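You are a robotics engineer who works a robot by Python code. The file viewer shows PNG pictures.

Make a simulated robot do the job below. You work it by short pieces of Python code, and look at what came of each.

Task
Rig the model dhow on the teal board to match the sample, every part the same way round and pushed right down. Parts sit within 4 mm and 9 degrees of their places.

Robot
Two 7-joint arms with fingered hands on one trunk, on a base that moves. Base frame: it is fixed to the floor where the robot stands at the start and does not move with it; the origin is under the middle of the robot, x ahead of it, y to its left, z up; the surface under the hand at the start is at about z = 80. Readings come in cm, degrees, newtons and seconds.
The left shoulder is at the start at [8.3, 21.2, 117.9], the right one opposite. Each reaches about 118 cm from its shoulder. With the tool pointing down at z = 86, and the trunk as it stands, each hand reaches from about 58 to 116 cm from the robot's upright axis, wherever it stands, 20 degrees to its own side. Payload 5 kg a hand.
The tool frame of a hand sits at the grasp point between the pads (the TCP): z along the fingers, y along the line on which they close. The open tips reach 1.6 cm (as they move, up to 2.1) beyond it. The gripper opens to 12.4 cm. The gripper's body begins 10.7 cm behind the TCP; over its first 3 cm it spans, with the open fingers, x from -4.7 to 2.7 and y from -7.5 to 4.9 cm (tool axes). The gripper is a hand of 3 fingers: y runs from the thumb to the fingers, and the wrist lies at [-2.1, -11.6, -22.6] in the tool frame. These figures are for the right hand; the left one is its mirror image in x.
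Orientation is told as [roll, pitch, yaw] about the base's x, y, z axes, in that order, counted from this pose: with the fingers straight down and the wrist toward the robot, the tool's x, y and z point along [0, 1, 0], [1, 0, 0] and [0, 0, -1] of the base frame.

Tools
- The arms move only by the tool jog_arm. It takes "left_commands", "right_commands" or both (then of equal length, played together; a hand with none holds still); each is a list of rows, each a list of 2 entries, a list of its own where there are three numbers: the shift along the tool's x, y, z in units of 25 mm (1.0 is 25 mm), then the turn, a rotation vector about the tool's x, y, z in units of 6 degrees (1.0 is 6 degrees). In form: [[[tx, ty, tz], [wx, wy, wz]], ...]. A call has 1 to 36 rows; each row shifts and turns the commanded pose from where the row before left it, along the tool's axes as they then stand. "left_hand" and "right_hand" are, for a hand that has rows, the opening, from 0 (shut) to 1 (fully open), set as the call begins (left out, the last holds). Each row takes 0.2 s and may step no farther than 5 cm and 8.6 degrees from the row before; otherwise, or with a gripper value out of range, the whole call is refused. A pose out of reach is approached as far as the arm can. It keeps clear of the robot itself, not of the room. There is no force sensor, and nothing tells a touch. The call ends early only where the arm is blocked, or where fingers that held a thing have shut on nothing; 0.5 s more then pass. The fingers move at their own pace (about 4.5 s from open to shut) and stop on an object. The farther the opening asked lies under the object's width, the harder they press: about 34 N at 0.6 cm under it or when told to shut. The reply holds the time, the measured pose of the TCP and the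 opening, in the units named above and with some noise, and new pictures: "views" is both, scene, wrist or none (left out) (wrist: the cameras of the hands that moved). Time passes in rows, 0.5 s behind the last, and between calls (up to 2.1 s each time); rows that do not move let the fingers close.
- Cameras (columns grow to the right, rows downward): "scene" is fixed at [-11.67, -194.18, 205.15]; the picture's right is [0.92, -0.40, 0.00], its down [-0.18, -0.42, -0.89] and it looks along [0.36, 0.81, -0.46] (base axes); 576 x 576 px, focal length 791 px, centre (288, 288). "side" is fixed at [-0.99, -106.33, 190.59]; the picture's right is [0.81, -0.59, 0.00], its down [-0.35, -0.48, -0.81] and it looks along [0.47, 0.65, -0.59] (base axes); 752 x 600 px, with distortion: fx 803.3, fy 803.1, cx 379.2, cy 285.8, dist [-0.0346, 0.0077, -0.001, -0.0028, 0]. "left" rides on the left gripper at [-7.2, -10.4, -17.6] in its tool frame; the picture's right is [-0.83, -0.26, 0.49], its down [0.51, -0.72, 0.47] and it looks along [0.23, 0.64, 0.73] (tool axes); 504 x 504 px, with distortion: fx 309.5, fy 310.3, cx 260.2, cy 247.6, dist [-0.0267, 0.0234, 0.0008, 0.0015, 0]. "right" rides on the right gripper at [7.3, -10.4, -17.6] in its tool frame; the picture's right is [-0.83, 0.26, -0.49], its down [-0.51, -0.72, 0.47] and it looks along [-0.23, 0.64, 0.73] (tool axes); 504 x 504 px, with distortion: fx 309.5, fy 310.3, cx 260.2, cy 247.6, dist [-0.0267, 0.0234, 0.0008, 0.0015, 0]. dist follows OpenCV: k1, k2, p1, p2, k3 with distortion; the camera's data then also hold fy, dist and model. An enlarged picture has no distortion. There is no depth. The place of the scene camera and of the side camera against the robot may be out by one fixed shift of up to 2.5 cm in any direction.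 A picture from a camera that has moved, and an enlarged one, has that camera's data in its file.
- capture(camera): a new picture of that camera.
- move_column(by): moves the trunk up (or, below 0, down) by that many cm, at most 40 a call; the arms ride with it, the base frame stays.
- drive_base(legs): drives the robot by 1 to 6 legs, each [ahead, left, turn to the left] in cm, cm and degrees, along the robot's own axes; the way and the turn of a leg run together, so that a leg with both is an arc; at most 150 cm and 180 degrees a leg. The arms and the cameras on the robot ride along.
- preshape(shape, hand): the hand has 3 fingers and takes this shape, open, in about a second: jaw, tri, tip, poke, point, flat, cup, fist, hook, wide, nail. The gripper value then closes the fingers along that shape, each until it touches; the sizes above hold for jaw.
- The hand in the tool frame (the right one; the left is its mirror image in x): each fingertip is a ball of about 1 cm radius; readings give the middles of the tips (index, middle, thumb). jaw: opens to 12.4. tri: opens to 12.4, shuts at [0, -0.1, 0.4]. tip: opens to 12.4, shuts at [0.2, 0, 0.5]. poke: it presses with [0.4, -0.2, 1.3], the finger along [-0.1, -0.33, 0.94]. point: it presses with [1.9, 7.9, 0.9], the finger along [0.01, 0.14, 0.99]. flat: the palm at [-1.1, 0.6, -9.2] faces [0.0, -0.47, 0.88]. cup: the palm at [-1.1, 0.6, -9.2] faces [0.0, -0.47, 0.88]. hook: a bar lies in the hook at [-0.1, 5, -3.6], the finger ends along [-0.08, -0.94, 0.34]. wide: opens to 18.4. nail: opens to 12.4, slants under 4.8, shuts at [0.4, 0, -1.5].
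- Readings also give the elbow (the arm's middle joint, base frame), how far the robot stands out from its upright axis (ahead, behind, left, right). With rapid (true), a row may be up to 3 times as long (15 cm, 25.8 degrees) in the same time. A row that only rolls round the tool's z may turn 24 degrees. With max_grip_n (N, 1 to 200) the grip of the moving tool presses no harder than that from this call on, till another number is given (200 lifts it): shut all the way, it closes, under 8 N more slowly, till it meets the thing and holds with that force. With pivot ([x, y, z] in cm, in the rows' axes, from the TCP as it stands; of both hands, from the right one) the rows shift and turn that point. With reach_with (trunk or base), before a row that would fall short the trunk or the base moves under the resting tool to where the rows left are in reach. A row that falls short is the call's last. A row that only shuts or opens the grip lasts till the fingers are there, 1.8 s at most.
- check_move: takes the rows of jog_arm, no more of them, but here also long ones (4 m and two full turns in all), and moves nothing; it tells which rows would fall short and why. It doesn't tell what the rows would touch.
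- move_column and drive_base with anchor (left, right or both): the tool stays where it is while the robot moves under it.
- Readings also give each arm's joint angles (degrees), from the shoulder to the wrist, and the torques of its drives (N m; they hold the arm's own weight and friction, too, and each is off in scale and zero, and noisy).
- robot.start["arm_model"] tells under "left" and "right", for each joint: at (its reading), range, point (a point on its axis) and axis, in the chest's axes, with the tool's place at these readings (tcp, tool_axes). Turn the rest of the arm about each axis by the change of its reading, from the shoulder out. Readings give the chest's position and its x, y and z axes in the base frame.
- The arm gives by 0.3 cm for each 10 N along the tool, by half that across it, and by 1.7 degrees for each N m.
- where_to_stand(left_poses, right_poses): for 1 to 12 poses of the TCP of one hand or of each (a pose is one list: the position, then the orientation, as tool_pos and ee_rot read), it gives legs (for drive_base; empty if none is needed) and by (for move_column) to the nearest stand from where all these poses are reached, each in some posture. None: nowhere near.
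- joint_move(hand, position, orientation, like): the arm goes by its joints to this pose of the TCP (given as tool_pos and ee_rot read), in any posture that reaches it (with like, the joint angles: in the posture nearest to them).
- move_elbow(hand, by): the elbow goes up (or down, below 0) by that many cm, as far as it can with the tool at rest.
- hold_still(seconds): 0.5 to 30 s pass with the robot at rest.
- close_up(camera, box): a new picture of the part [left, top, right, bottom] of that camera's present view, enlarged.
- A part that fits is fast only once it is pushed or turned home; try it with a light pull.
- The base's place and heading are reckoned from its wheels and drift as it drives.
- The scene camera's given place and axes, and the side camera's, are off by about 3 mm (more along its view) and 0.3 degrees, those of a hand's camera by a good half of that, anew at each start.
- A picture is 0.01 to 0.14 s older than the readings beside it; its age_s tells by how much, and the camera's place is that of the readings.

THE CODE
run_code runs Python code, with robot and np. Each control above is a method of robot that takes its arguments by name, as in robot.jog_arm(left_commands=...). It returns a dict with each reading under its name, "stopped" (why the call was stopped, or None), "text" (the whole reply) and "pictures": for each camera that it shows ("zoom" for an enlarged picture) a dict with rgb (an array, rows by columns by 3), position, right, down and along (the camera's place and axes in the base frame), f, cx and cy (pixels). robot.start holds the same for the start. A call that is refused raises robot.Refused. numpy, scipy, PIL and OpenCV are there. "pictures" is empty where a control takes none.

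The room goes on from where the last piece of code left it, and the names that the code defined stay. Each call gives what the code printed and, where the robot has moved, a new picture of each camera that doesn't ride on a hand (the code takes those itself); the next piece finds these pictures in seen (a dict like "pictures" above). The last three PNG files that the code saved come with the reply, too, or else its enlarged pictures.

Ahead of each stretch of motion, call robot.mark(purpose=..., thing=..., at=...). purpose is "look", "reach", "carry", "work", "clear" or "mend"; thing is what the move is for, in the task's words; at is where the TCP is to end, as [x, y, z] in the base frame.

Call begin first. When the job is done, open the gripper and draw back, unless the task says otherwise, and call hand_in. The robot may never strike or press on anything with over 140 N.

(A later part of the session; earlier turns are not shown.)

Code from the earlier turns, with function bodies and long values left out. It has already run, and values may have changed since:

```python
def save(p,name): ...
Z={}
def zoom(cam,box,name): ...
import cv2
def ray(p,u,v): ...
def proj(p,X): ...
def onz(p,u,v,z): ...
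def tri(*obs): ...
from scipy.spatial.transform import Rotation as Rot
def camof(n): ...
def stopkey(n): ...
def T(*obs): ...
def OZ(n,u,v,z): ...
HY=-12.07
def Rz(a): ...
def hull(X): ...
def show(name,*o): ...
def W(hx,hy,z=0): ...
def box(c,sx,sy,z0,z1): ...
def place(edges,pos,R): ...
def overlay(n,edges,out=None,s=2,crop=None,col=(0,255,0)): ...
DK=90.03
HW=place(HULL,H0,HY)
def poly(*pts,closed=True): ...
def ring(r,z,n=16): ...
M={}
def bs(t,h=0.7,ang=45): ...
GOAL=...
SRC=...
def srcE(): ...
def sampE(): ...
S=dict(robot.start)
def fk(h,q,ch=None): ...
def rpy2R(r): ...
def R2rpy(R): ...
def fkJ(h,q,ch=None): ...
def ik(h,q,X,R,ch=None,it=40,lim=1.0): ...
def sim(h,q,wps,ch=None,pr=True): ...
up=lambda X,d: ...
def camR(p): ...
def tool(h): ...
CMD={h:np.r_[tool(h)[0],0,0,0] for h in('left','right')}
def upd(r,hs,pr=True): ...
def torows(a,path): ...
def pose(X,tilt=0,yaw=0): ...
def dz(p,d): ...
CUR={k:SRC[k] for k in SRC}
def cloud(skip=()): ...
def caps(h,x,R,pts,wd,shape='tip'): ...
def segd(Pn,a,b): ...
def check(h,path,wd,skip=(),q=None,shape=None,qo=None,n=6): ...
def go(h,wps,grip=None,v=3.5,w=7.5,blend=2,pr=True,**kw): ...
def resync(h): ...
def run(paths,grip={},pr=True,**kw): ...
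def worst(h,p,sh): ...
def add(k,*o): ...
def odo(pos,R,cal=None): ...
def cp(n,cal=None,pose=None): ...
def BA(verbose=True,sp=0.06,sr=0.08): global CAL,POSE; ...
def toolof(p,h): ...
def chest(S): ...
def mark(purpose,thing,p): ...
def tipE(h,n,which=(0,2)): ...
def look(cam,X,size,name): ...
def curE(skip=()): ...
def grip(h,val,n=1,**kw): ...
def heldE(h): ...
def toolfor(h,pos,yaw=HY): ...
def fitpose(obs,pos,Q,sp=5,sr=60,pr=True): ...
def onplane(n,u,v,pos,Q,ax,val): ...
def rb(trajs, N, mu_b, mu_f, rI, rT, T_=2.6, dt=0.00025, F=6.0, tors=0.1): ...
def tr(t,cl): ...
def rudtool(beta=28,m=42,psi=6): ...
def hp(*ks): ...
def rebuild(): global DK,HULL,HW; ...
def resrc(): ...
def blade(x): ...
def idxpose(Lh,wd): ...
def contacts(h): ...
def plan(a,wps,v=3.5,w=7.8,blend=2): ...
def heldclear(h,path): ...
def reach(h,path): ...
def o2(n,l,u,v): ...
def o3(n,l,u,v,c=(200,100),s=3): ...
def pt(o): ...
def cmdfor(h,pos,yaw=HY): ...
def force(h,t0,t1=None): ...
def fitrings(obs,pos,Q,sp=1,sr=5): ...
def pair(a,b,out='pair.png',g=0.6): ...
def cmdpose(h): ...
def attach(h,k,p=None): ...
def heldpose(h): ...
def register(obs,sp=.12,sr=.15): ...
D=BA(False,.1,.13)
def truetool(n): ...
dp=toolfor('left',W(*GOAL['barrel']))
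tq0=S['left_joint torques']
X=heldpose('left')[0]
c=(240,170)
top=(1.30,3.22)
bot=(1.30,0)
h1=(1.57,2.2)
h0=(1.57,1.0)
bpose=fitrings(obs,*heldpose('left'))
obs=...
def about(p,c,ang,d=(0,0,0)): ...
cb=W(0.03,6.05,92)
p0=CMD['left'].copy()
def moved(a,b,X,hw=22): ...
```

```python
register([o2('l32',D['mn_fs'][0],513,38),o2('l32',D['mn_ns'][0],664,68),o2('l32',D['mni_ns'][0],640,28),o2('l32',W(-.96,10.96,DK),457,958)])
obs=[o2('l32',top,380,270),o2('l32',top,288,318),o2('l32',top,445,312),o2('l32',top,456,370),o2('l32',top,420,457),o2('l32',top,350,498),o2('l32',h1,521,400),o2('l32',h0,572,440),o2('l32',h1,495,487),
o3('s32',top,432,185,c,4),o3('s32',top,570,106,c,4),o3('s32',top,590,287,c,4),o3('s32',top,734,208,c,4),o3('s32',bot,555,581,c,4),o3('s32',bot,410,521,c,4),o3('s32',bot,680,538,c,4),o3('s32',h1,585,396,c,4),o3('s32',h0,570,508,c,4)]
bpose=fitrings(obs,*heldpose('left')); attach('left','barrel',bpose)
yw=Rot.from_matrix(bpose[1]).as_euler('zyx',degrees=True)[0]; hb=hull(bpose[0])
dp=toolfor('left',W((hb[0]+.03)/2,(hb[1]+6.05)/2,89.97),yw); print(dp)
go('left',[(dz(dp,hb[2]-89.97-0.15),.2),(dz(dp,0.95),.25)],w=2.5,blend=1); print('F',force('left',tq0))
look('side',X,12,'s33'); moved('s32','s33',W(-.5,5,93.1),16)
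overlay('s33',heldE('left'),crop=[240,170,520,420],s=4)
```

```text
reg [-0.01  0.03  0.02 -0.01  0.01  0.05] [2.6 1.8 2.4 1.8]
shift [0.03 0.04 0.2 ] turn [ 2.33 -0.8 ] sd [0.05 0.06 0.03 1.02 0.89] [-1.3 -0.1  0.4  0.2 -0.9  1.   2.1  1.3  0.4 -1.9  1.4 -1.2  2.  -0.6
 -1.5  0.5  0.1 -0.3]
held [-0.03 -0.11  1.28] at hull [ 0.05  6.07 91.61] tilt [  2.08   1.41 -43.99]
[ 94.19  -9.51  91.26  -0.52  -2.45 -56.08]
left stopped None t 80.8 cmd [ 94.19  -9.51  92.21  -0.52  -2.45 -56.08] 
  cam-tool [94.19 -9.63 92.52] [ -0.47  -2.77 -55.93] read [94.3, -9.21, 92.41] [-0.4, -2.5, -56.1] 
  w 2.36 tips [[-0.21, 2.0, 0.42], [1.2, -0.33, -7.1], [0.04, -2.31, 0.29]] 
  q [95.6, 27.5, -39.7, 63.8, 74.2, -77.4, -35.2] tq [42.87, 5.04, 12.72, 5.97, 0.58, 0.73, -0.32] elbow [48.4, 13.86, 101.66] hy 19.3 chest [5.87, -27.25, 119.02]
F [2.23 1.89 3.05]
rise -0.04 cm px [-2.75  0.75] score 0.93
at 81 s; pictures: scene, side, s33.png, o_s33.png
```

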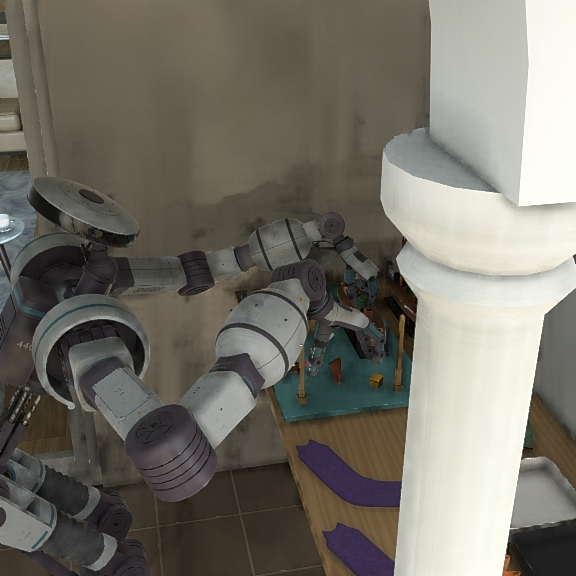

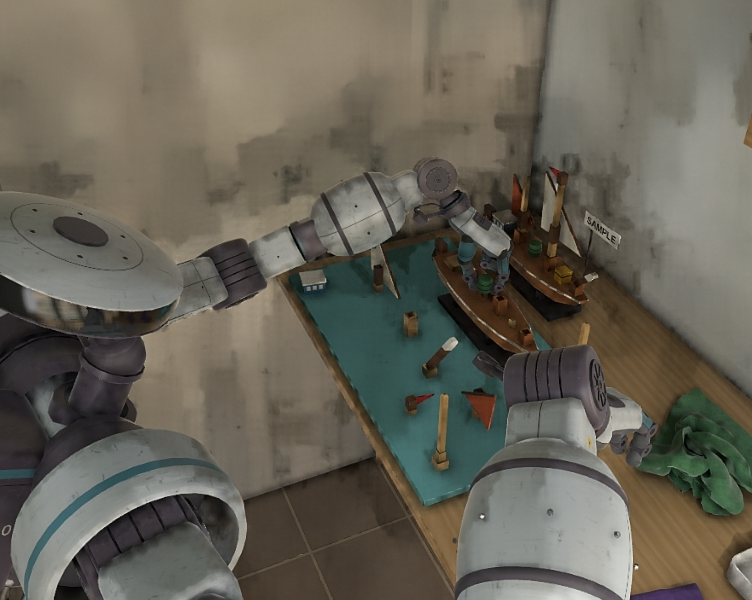

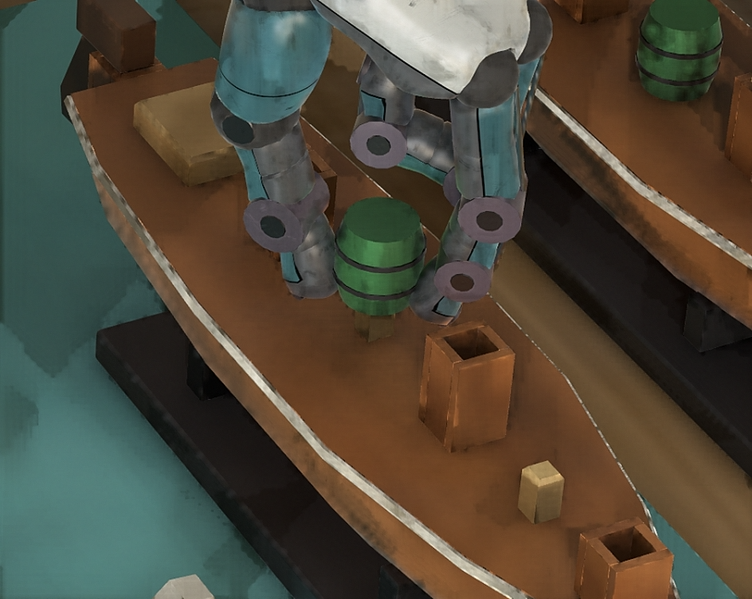

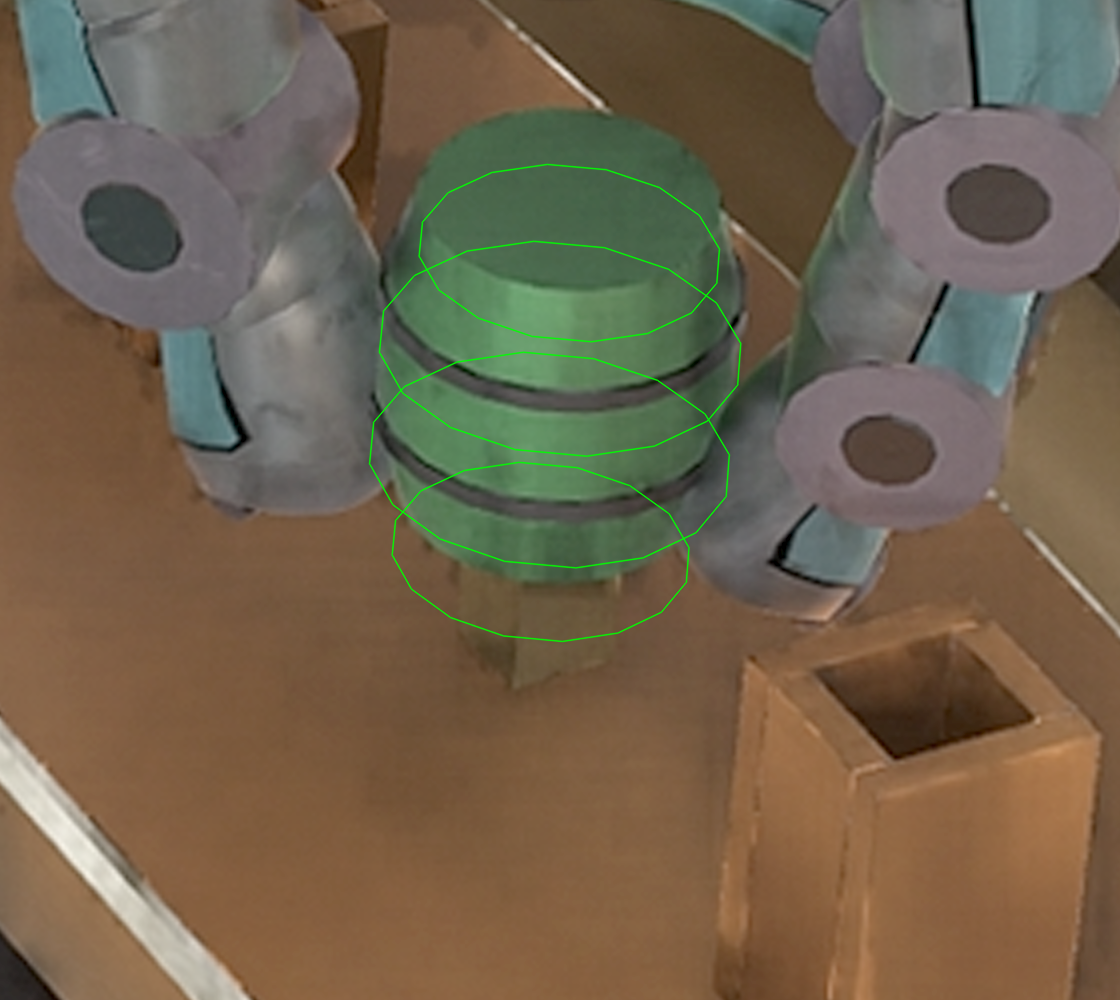

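```python
p0=CMD['left'].copy()
go('left',[about(p0,cb,-8,(0,0,.1))],w=3,blend=1); print('F',force('left',tq0))
look('side',X,12,'s34'); moved('s33','s34',W(-.5,5,93.1),16)
look('left',X,12,'l34'); overlay('l34',HW)
overlay('s34',heldE('left'),crop=[240,170,520,420],s=4)
```

```text
left stopped None t 81.9 cmd [ 94.19  -9.52  92.31  -0.52  -2.45 -64.08] 
  cam-tool [94.09 -9.55 92.21] [ -0.45  -2.75 -63.86] read [94.12, -9.32, 92.16] [-0.4, -2.6, -64.1] 
  w 2.37 tips [[-0.21, 2.0, 0.42], [1.2, -0.33, -7.1], [0.04, -2.31, 0.29]] 
  q [97.0, 26.0, -39.4, 59.2, 77.9, -80.7, -44.9] tq [48.28, 4.92, 13.21, 7.4, 1.19, 0.7, -0.09] elbow [49.21, 12.61, 102.54] hy 18.3 chest [5.94, -27.24, 119.01]
F [ 4.11  1.75 -2.64]
rise -0.22 cm px [0.   5.25] score 0.88
at 82 s; pictures: scene, side, l34.png, o_l34.png, o_s34.png
```

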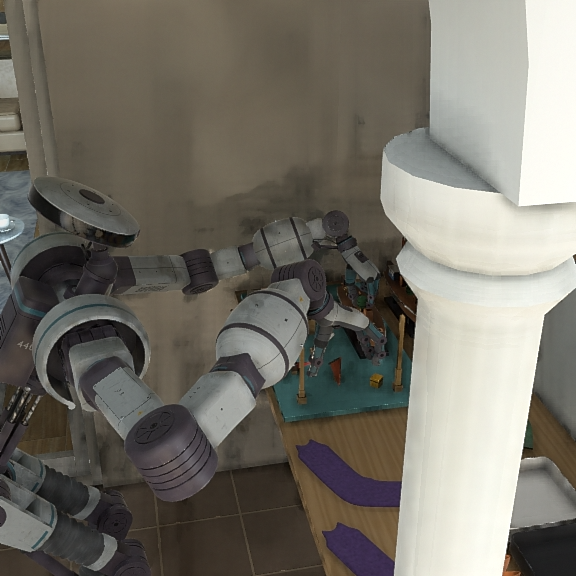

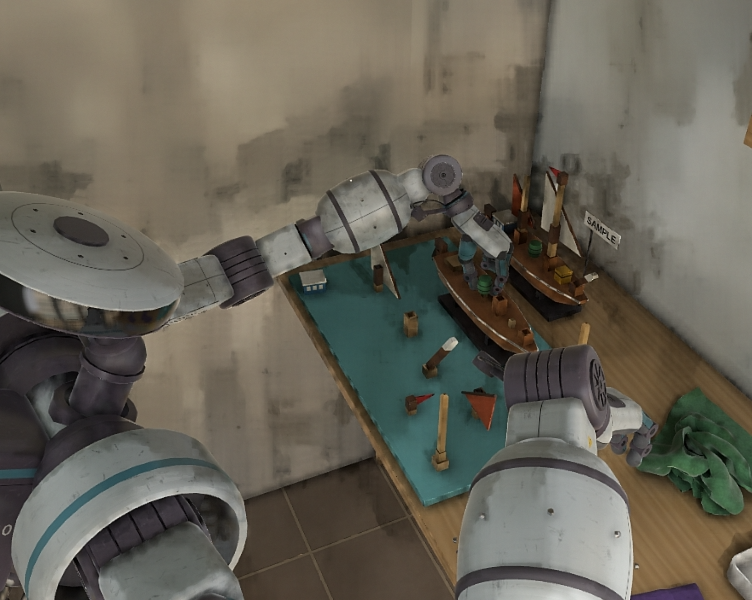

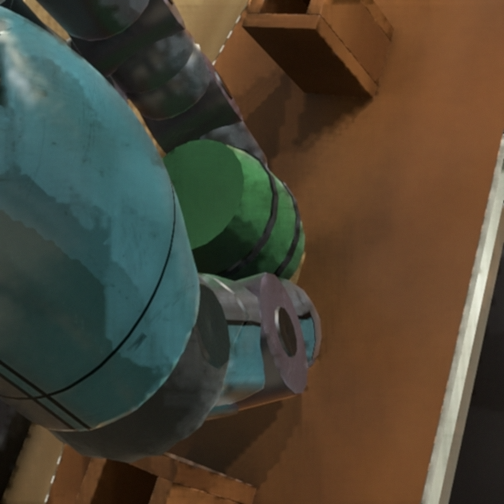

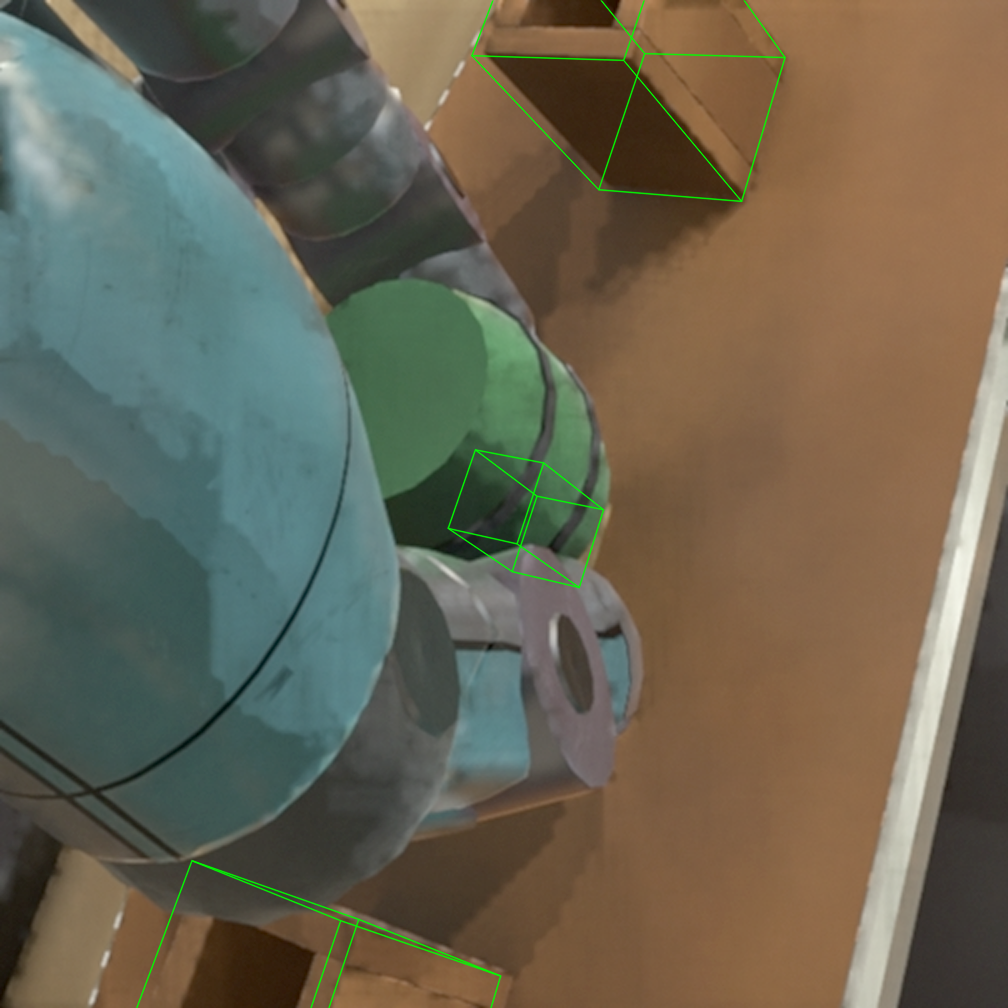

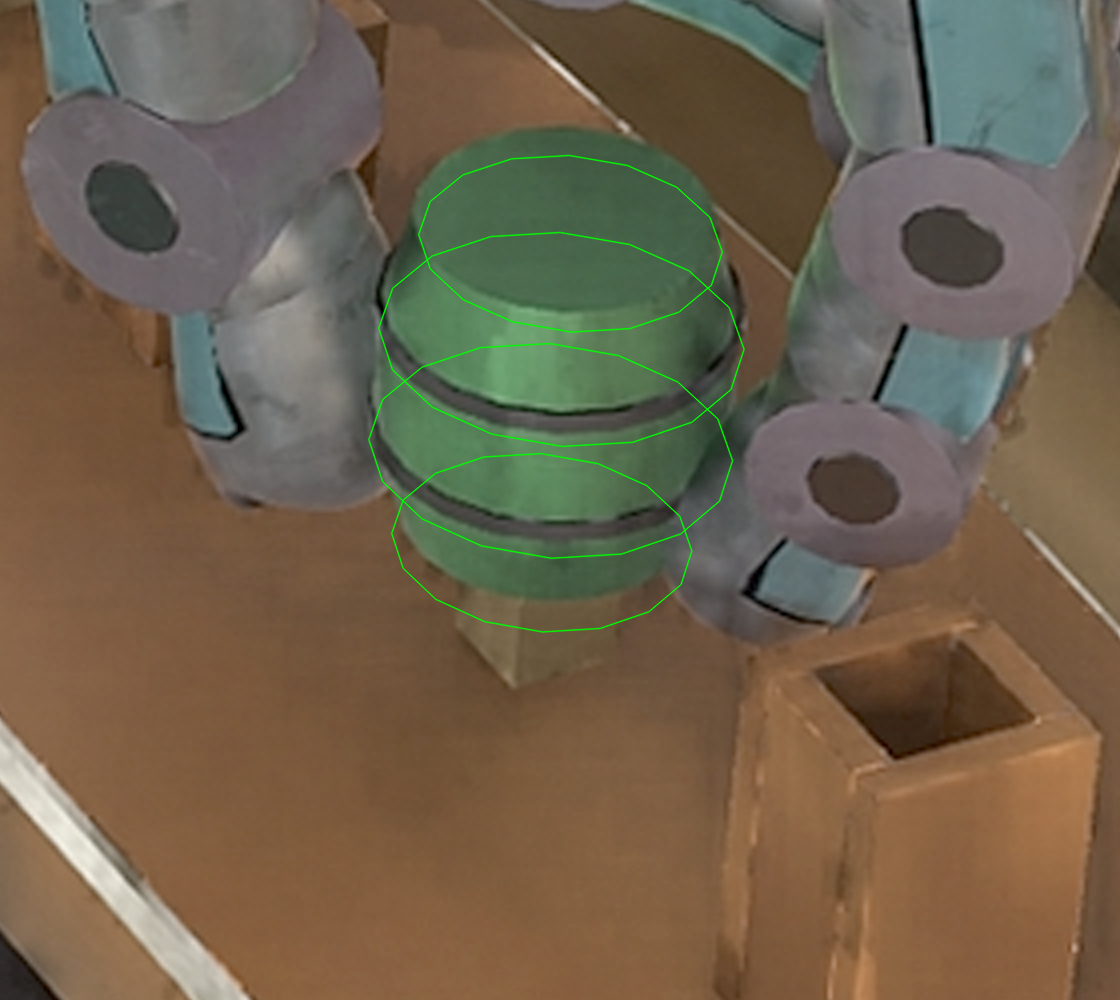

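```python
p0=CMD['left'].copy()
go('left',[about(p0,cb,-2,(0,0,-.65))],v=.3,w=3,blend=1,pr=False)
look('side',X,12,'s35'); rz,d,sc=moved('s34','s35',W(-.5,5,92.9),16)
if rz<-.45:
    run({'left':np.array([CMD['left'],dz(CMD['left'],.1)])},{'left':3.7/12})
CUR['barrel']=(W(0.03,6.05,89.97),HY)
look('side',X,12,'s36'); look('left',X,12,'l36'); overlay('l36',HW+curE())
overlay('s36',curE(),crop=[240,170,520,420],s=4)
```

```text
rise -0.53 cm px [-1.  12.5] score 0.92
left stopped None t 84.6 cmd [ 94.19  -9.52  91.76  -0.52  -2.45 -66.08] 
  cam-tool [94.13 -9.58 91.87] [ -0.58  -2.54 -66.12] read [94.21, -9.12, 91.71] [-0.5, -2.4, -66.3] 
  w 3.79 tips [[-0.16, 2.9, 0.51], [1.2, -0.47, -5.72], [0.09, -3.01, 0.23]] 
  q [97.4, 25.3, -39.4, 57.2, 78.7, -81.8, -47.9] tq [48.71, 6.6, 12.69, 8.96, 0.93, 0.87, 0.02] elbow [49.25, 12.02, 102.88] hy 17.7 chest [5.92, -27.24, 119.02]
at 85 s; pictures: scene, side, l36.png, o_l36.png, o_s36.png
```

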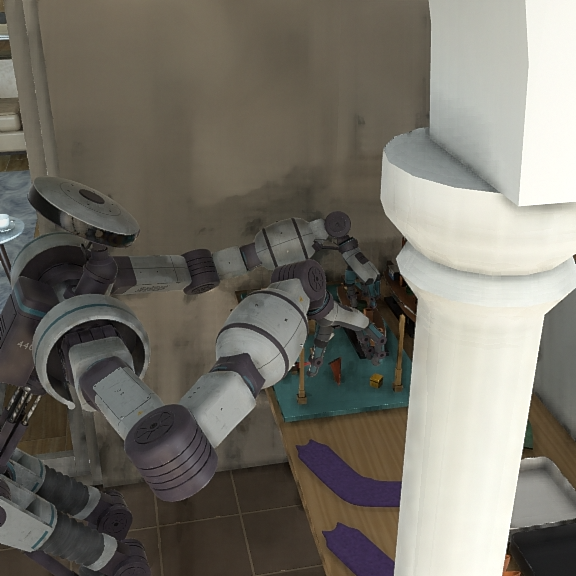

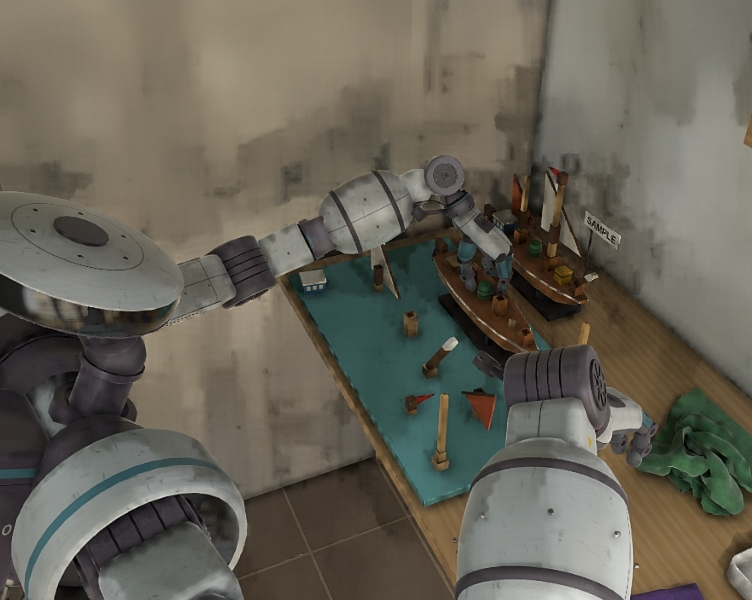

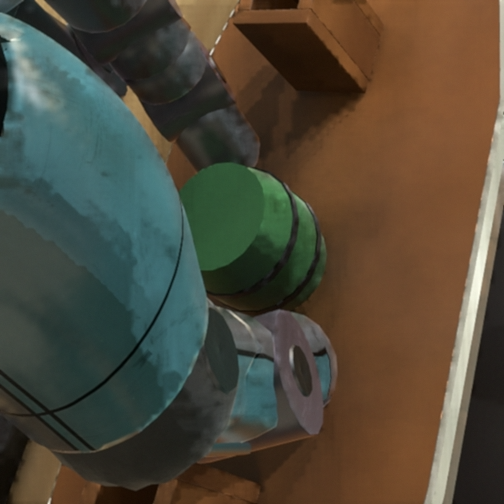

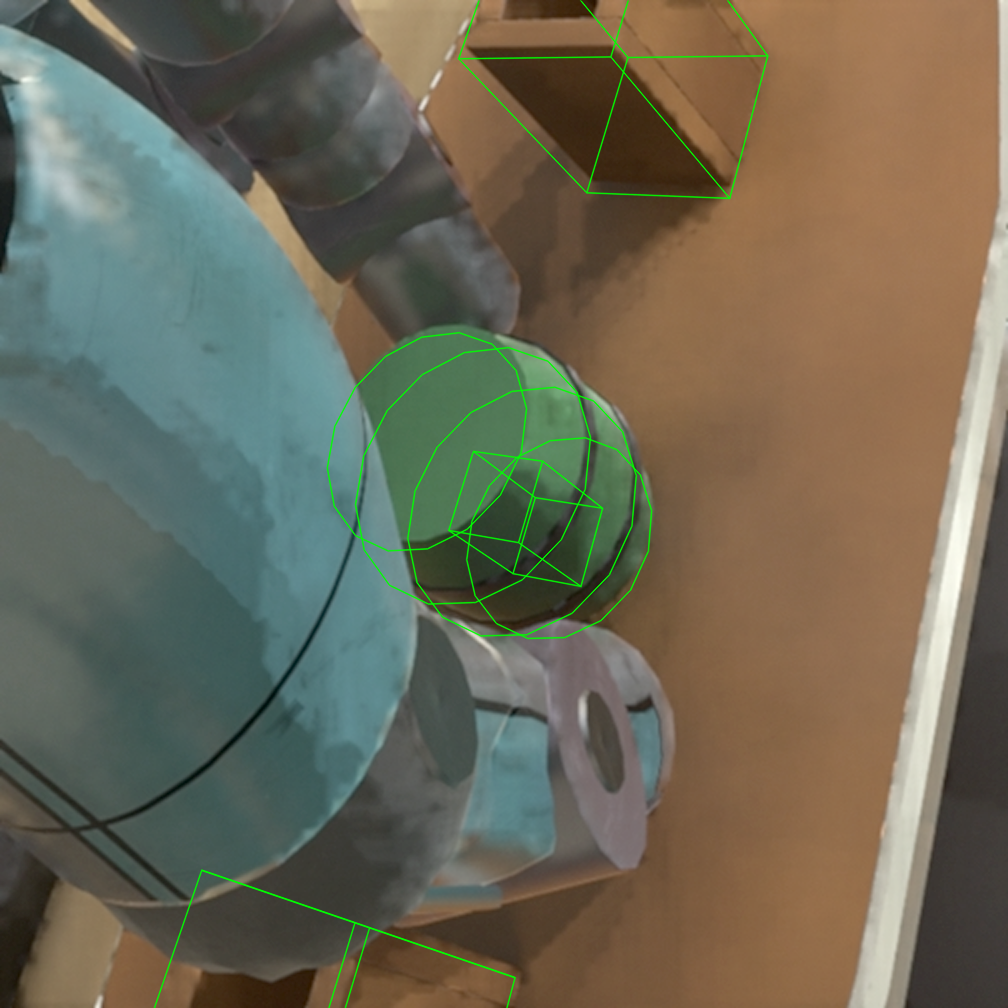

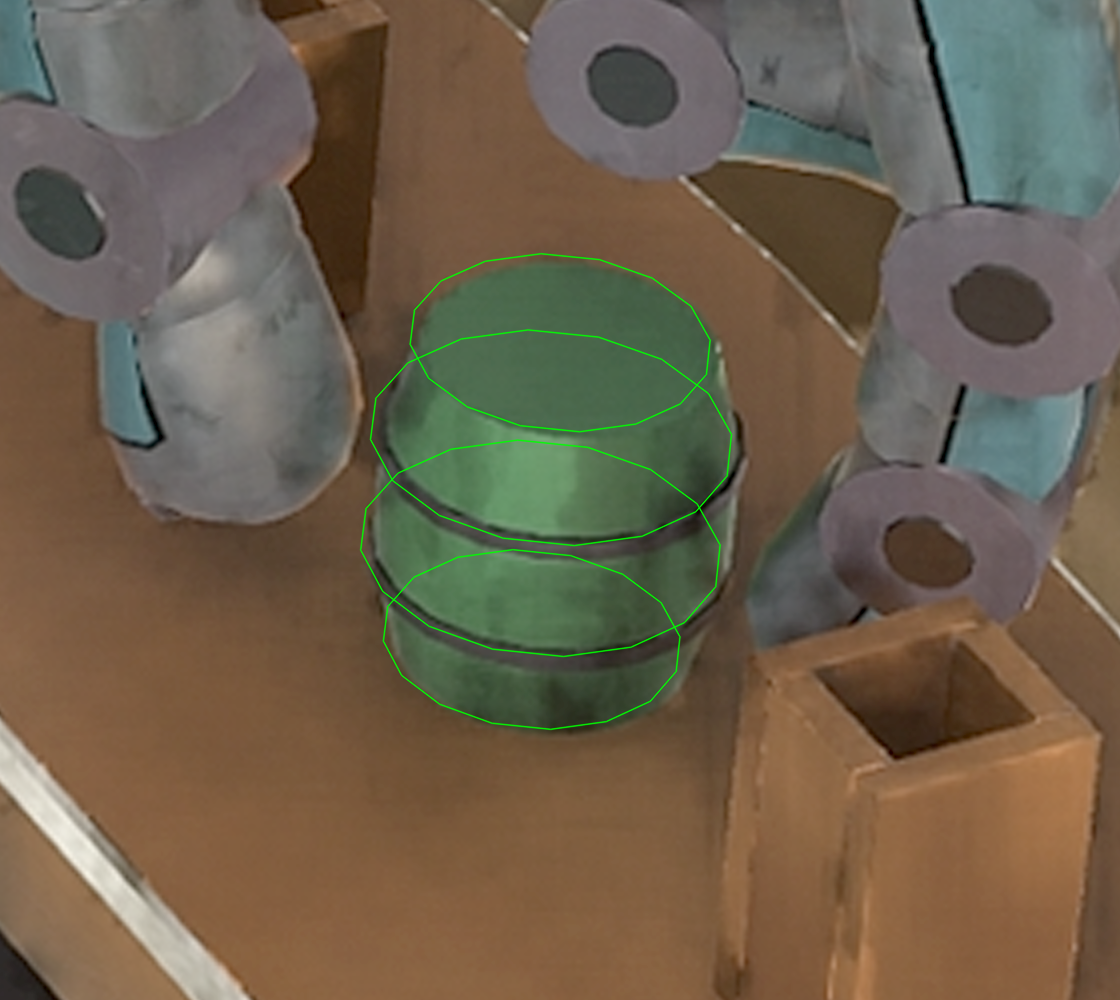

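```python
M['cabin']=box((0,0),4.3,5.0,0,2.95)+box((0,0),4.75,5.42,2.95,3.3)
# local -x = window side
a,b=2.375,2.71
obs=[('s1_l',(a,b,3.3),49,341),('s1_l',(a,-b,3.3),173,322),('s1_l',(-a,-b,3.3),195,386),('s1_l',(-a,b,3.3),67,404),('l_cab',(a,-b,3.3),142,335),('l_cab',(-a,-b,3.3),334,360),('s1_l',(-2.15,2.5,0),76,462),('s1_l',(-2.15,-2.5,0),192,445)]
CUR['cabin']=fitpose(obs,*SRC['cabin'],sr=np.array([.3,.3,20])); cpos,cQ=CUR['cabin']; cyaw=Rot.from_matrix(cQ).as_euler('zyx',degrees=True)[0]; print(cpos,cyaw)
gp=pose(cpos+[0,0,1.95]-rpy2R([0,0,cyaw])@[-.06,-.15,0],0,cyaw)
p0=CMD['left'].copy()
path=plan(p0,[(dz(p0,4.5),1.6),pose(W(-8,11,99),0,-30),pose(W(-25,27,96),0,50),(dz(gp,4),2)],blend=3)
check('left',path,5,skip=['barrel'])
if reach('left',path):
    mark('clear','barrel',path[3]); run({'left':path[:4]},pr=False)
    mark('reach','cabin',gp); run({'left':path[4:]},{'left':6.4/12})
    X=cpos+[0,0,2]
    look('left',X,13,'l37'); look('side',X,13,'s37')
    overlay('l37',[],out='o_c.png'); overlay('l37',curE()+tipE('left','l37')); overlay('s37',curE()+tipE('left','s37'),crop=[200,100,550,450],s=3)
```

```text
shift [-0.06  0.03 -0.21] turn [0.04 0.02 0.5 ] sd [0.03 0.06 0.07 0.29 0.28 0.49] px [1.3 0.7 1.  0.7 0.8 1.5 1.5 1. ]
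[72.29 23.43 81.59] 68.49981083744582
rows 27 ikerr 0.02 q [  71   57  -32  104   29 -109   87] elb [28. 32. 99.] [('hull', (0.7, 'idx', 0)), ('cabin', (1.5, 'thumb', 26)), ('table', (4.0, 'idx', 26)), ('white', (5.4, 'idx', 16)), ('wall', (7.8, 'palm', 26)), ('rudder', (12.3, 'idx', 12))]
every row is in reach
left stopped None t 90.7 cmd [72.29 23.59 87.54  0.    0.   68.5 ] 
  cam-tool [72.34 23.46 87.52] [-0.11  0.05 68.29] read [72.43, 23.82, 87.55] [0.1, 0.2, 68.2] 
  w 6.38 tips [[0.02, 4.31, 0.53], [1.17, -0.43, -5.66], [0.05, -4.4, 0.37]] 
  q [70.7, 57.2, -32.3, 104.1, 29.3, -108.6, 86.8] tq [29.24, 24.52, 16.65, 3.97, -1.06, 0.42, -0.26] elbow [27.7, 32.96, 98.84] hy 33.7 chest [5.9, -27.24, 119.06]
at 91 s; pictures: scene, side, o_c.png, o_l37.png, o_s37.png
```

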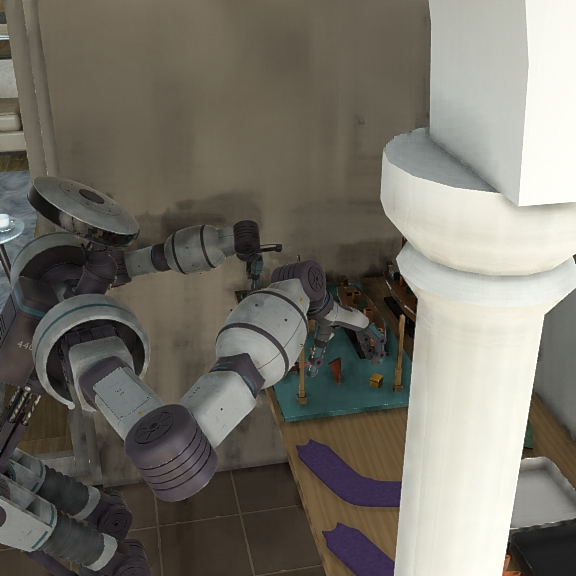

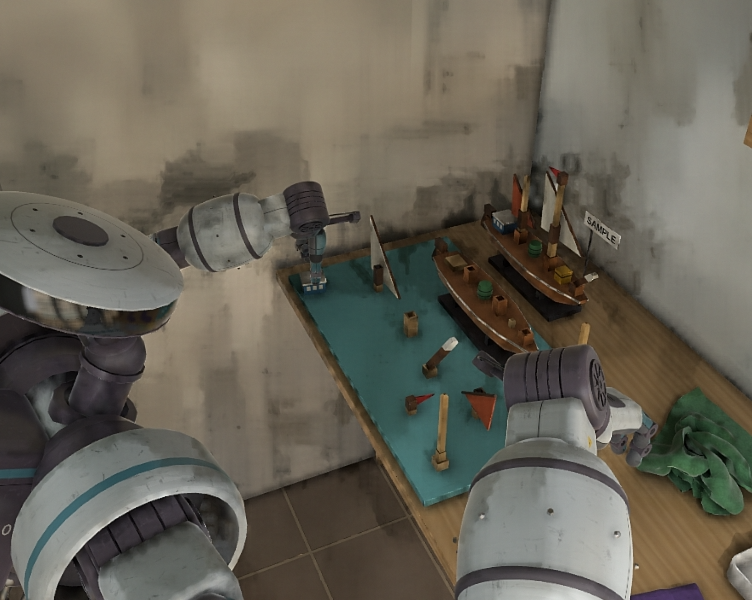

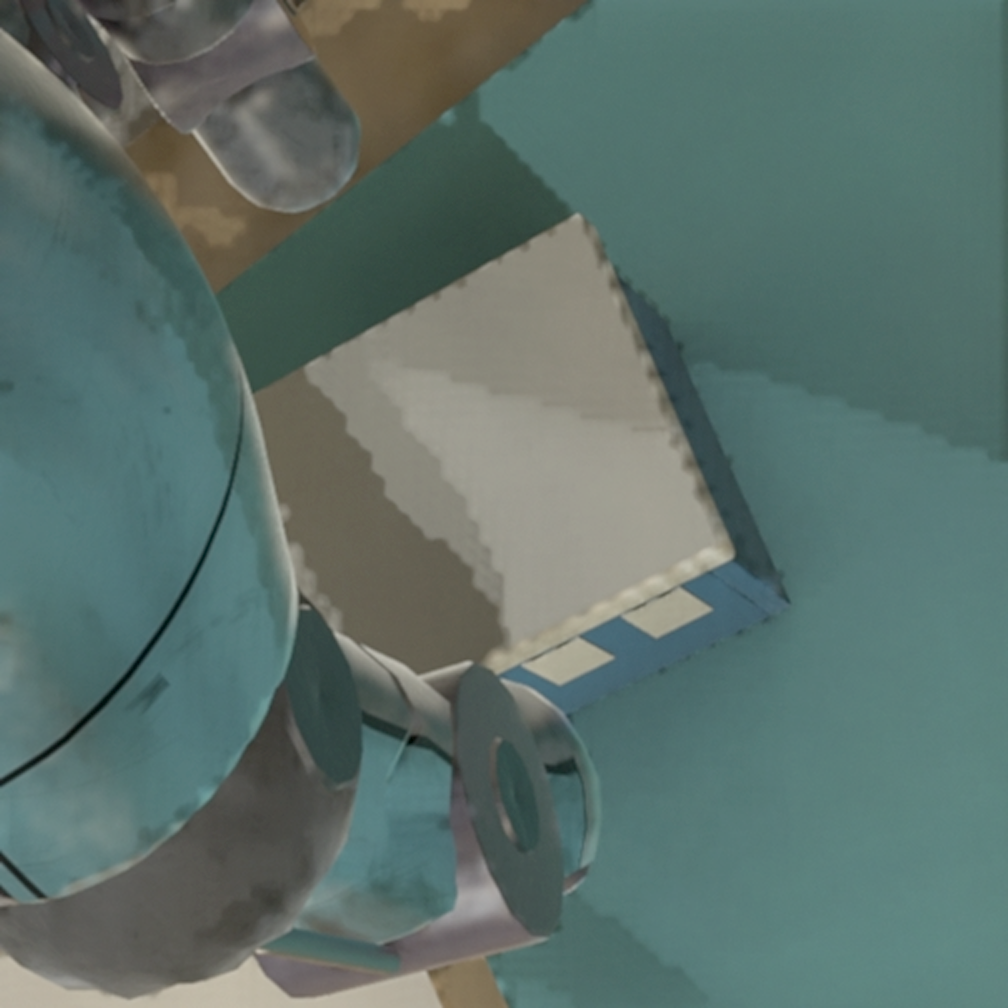

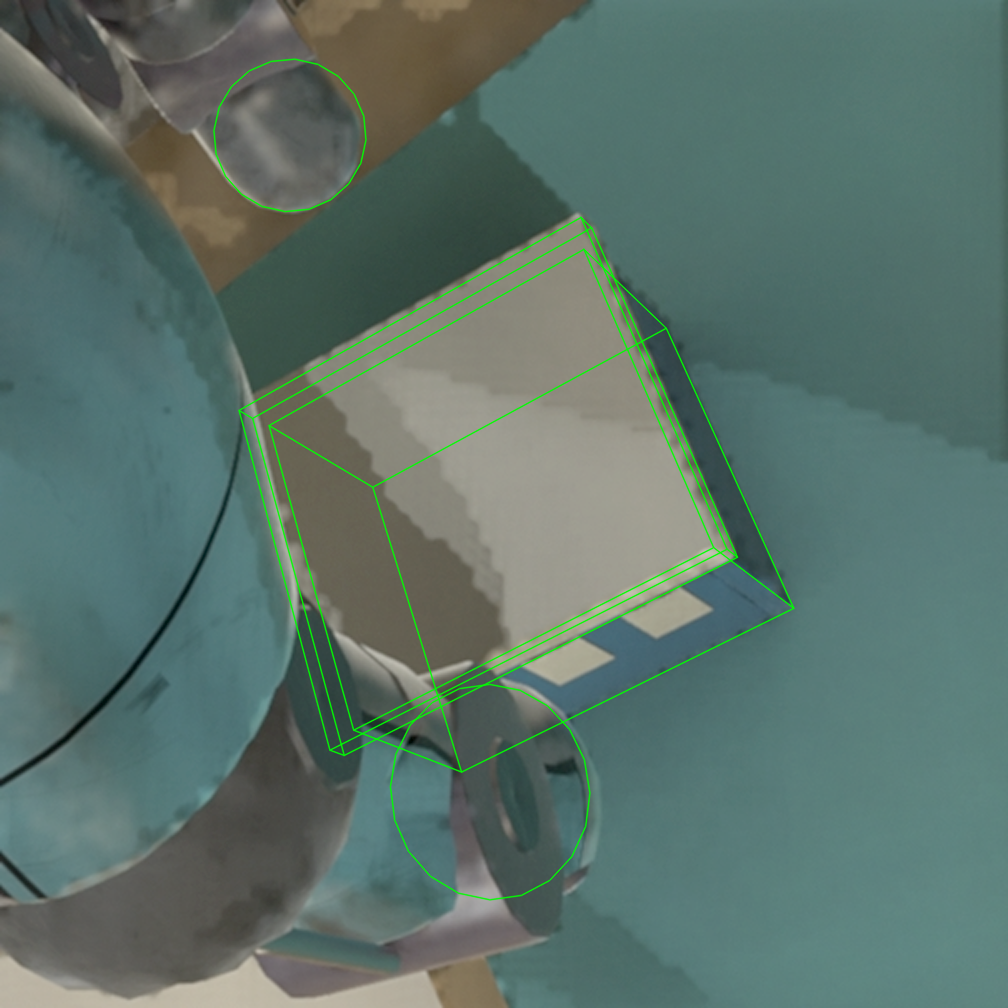

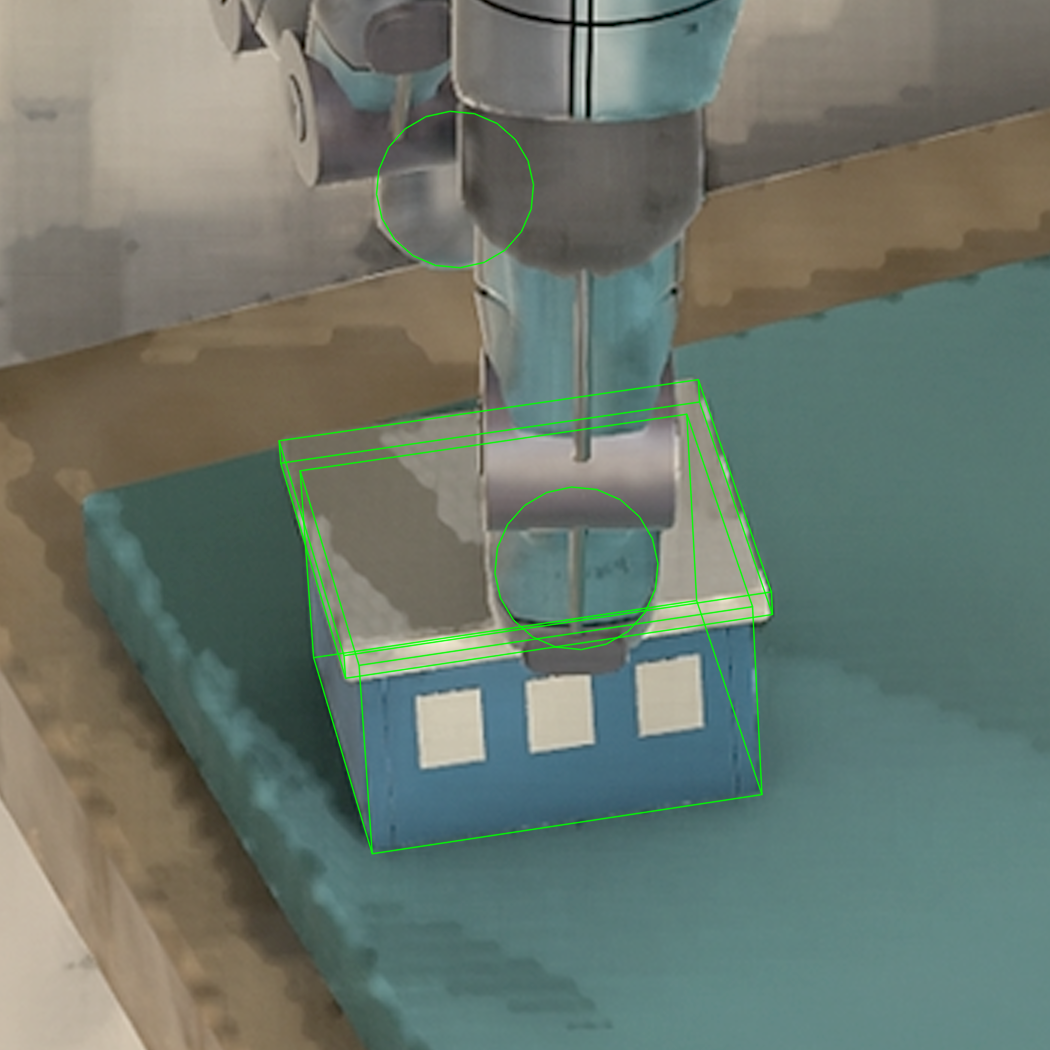

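```python
go('left',[gp],v=1.3,pr=False)
grip('left',0,max_grip_n=10,pr=False)
BOX=[190,225,360,395]; zoom('left',BOX,'l38')
attach('left','cabin'); dp=toolfor('left',W(*GOAL['cabin']))
mark('carry','cabin',dp)
go('left',[dz(gp,1.2)],v=0.7,blend=1)
zoom('left',BOX,'l39'); pair('l38','l39'); overlay('l39',heldE('left'))
look('side',X,13,'s39'); overlay('s39',heldE('left'),crop=[200,100,550,450],s=3); pair('l38','l39'); overlay('l39',heldE('left'))
```

```text
held [-0.06 -0.15  1.95] at hull [-28.19  33.68  81.59] tilt [ 0.03  0.03 80.57]
left stopped None t 95.1 cmd [72.29 23.59 84.74  0.    0.   68.5 ] 
  cam-tool [72.39 23.63 84.8 ] [-0.05  0.02 68.3 ] read [72.45, 23.91, 84.7] [0.1, 0.1, 68.2] 
  w 3.98 tips [[-0.11, 2.76, 0.48], [1.17, -0.23, -7.09], [-0.04, -3.22, 0.28]] 
  q [69.1, 57.3, -33.3, 103.6, 28.7, -106.3, 88.1] tq [30.4, 22.54, 17.56, 4.6, -0.97, 0.48, -0.04] elbow [27.29, 32.97, 98.0] hy 33.6 chest [6.03, -27.22, 118.9]
at 95 s; pictures: scene, side, o_s39.png, pair.png, o_l39.png
```

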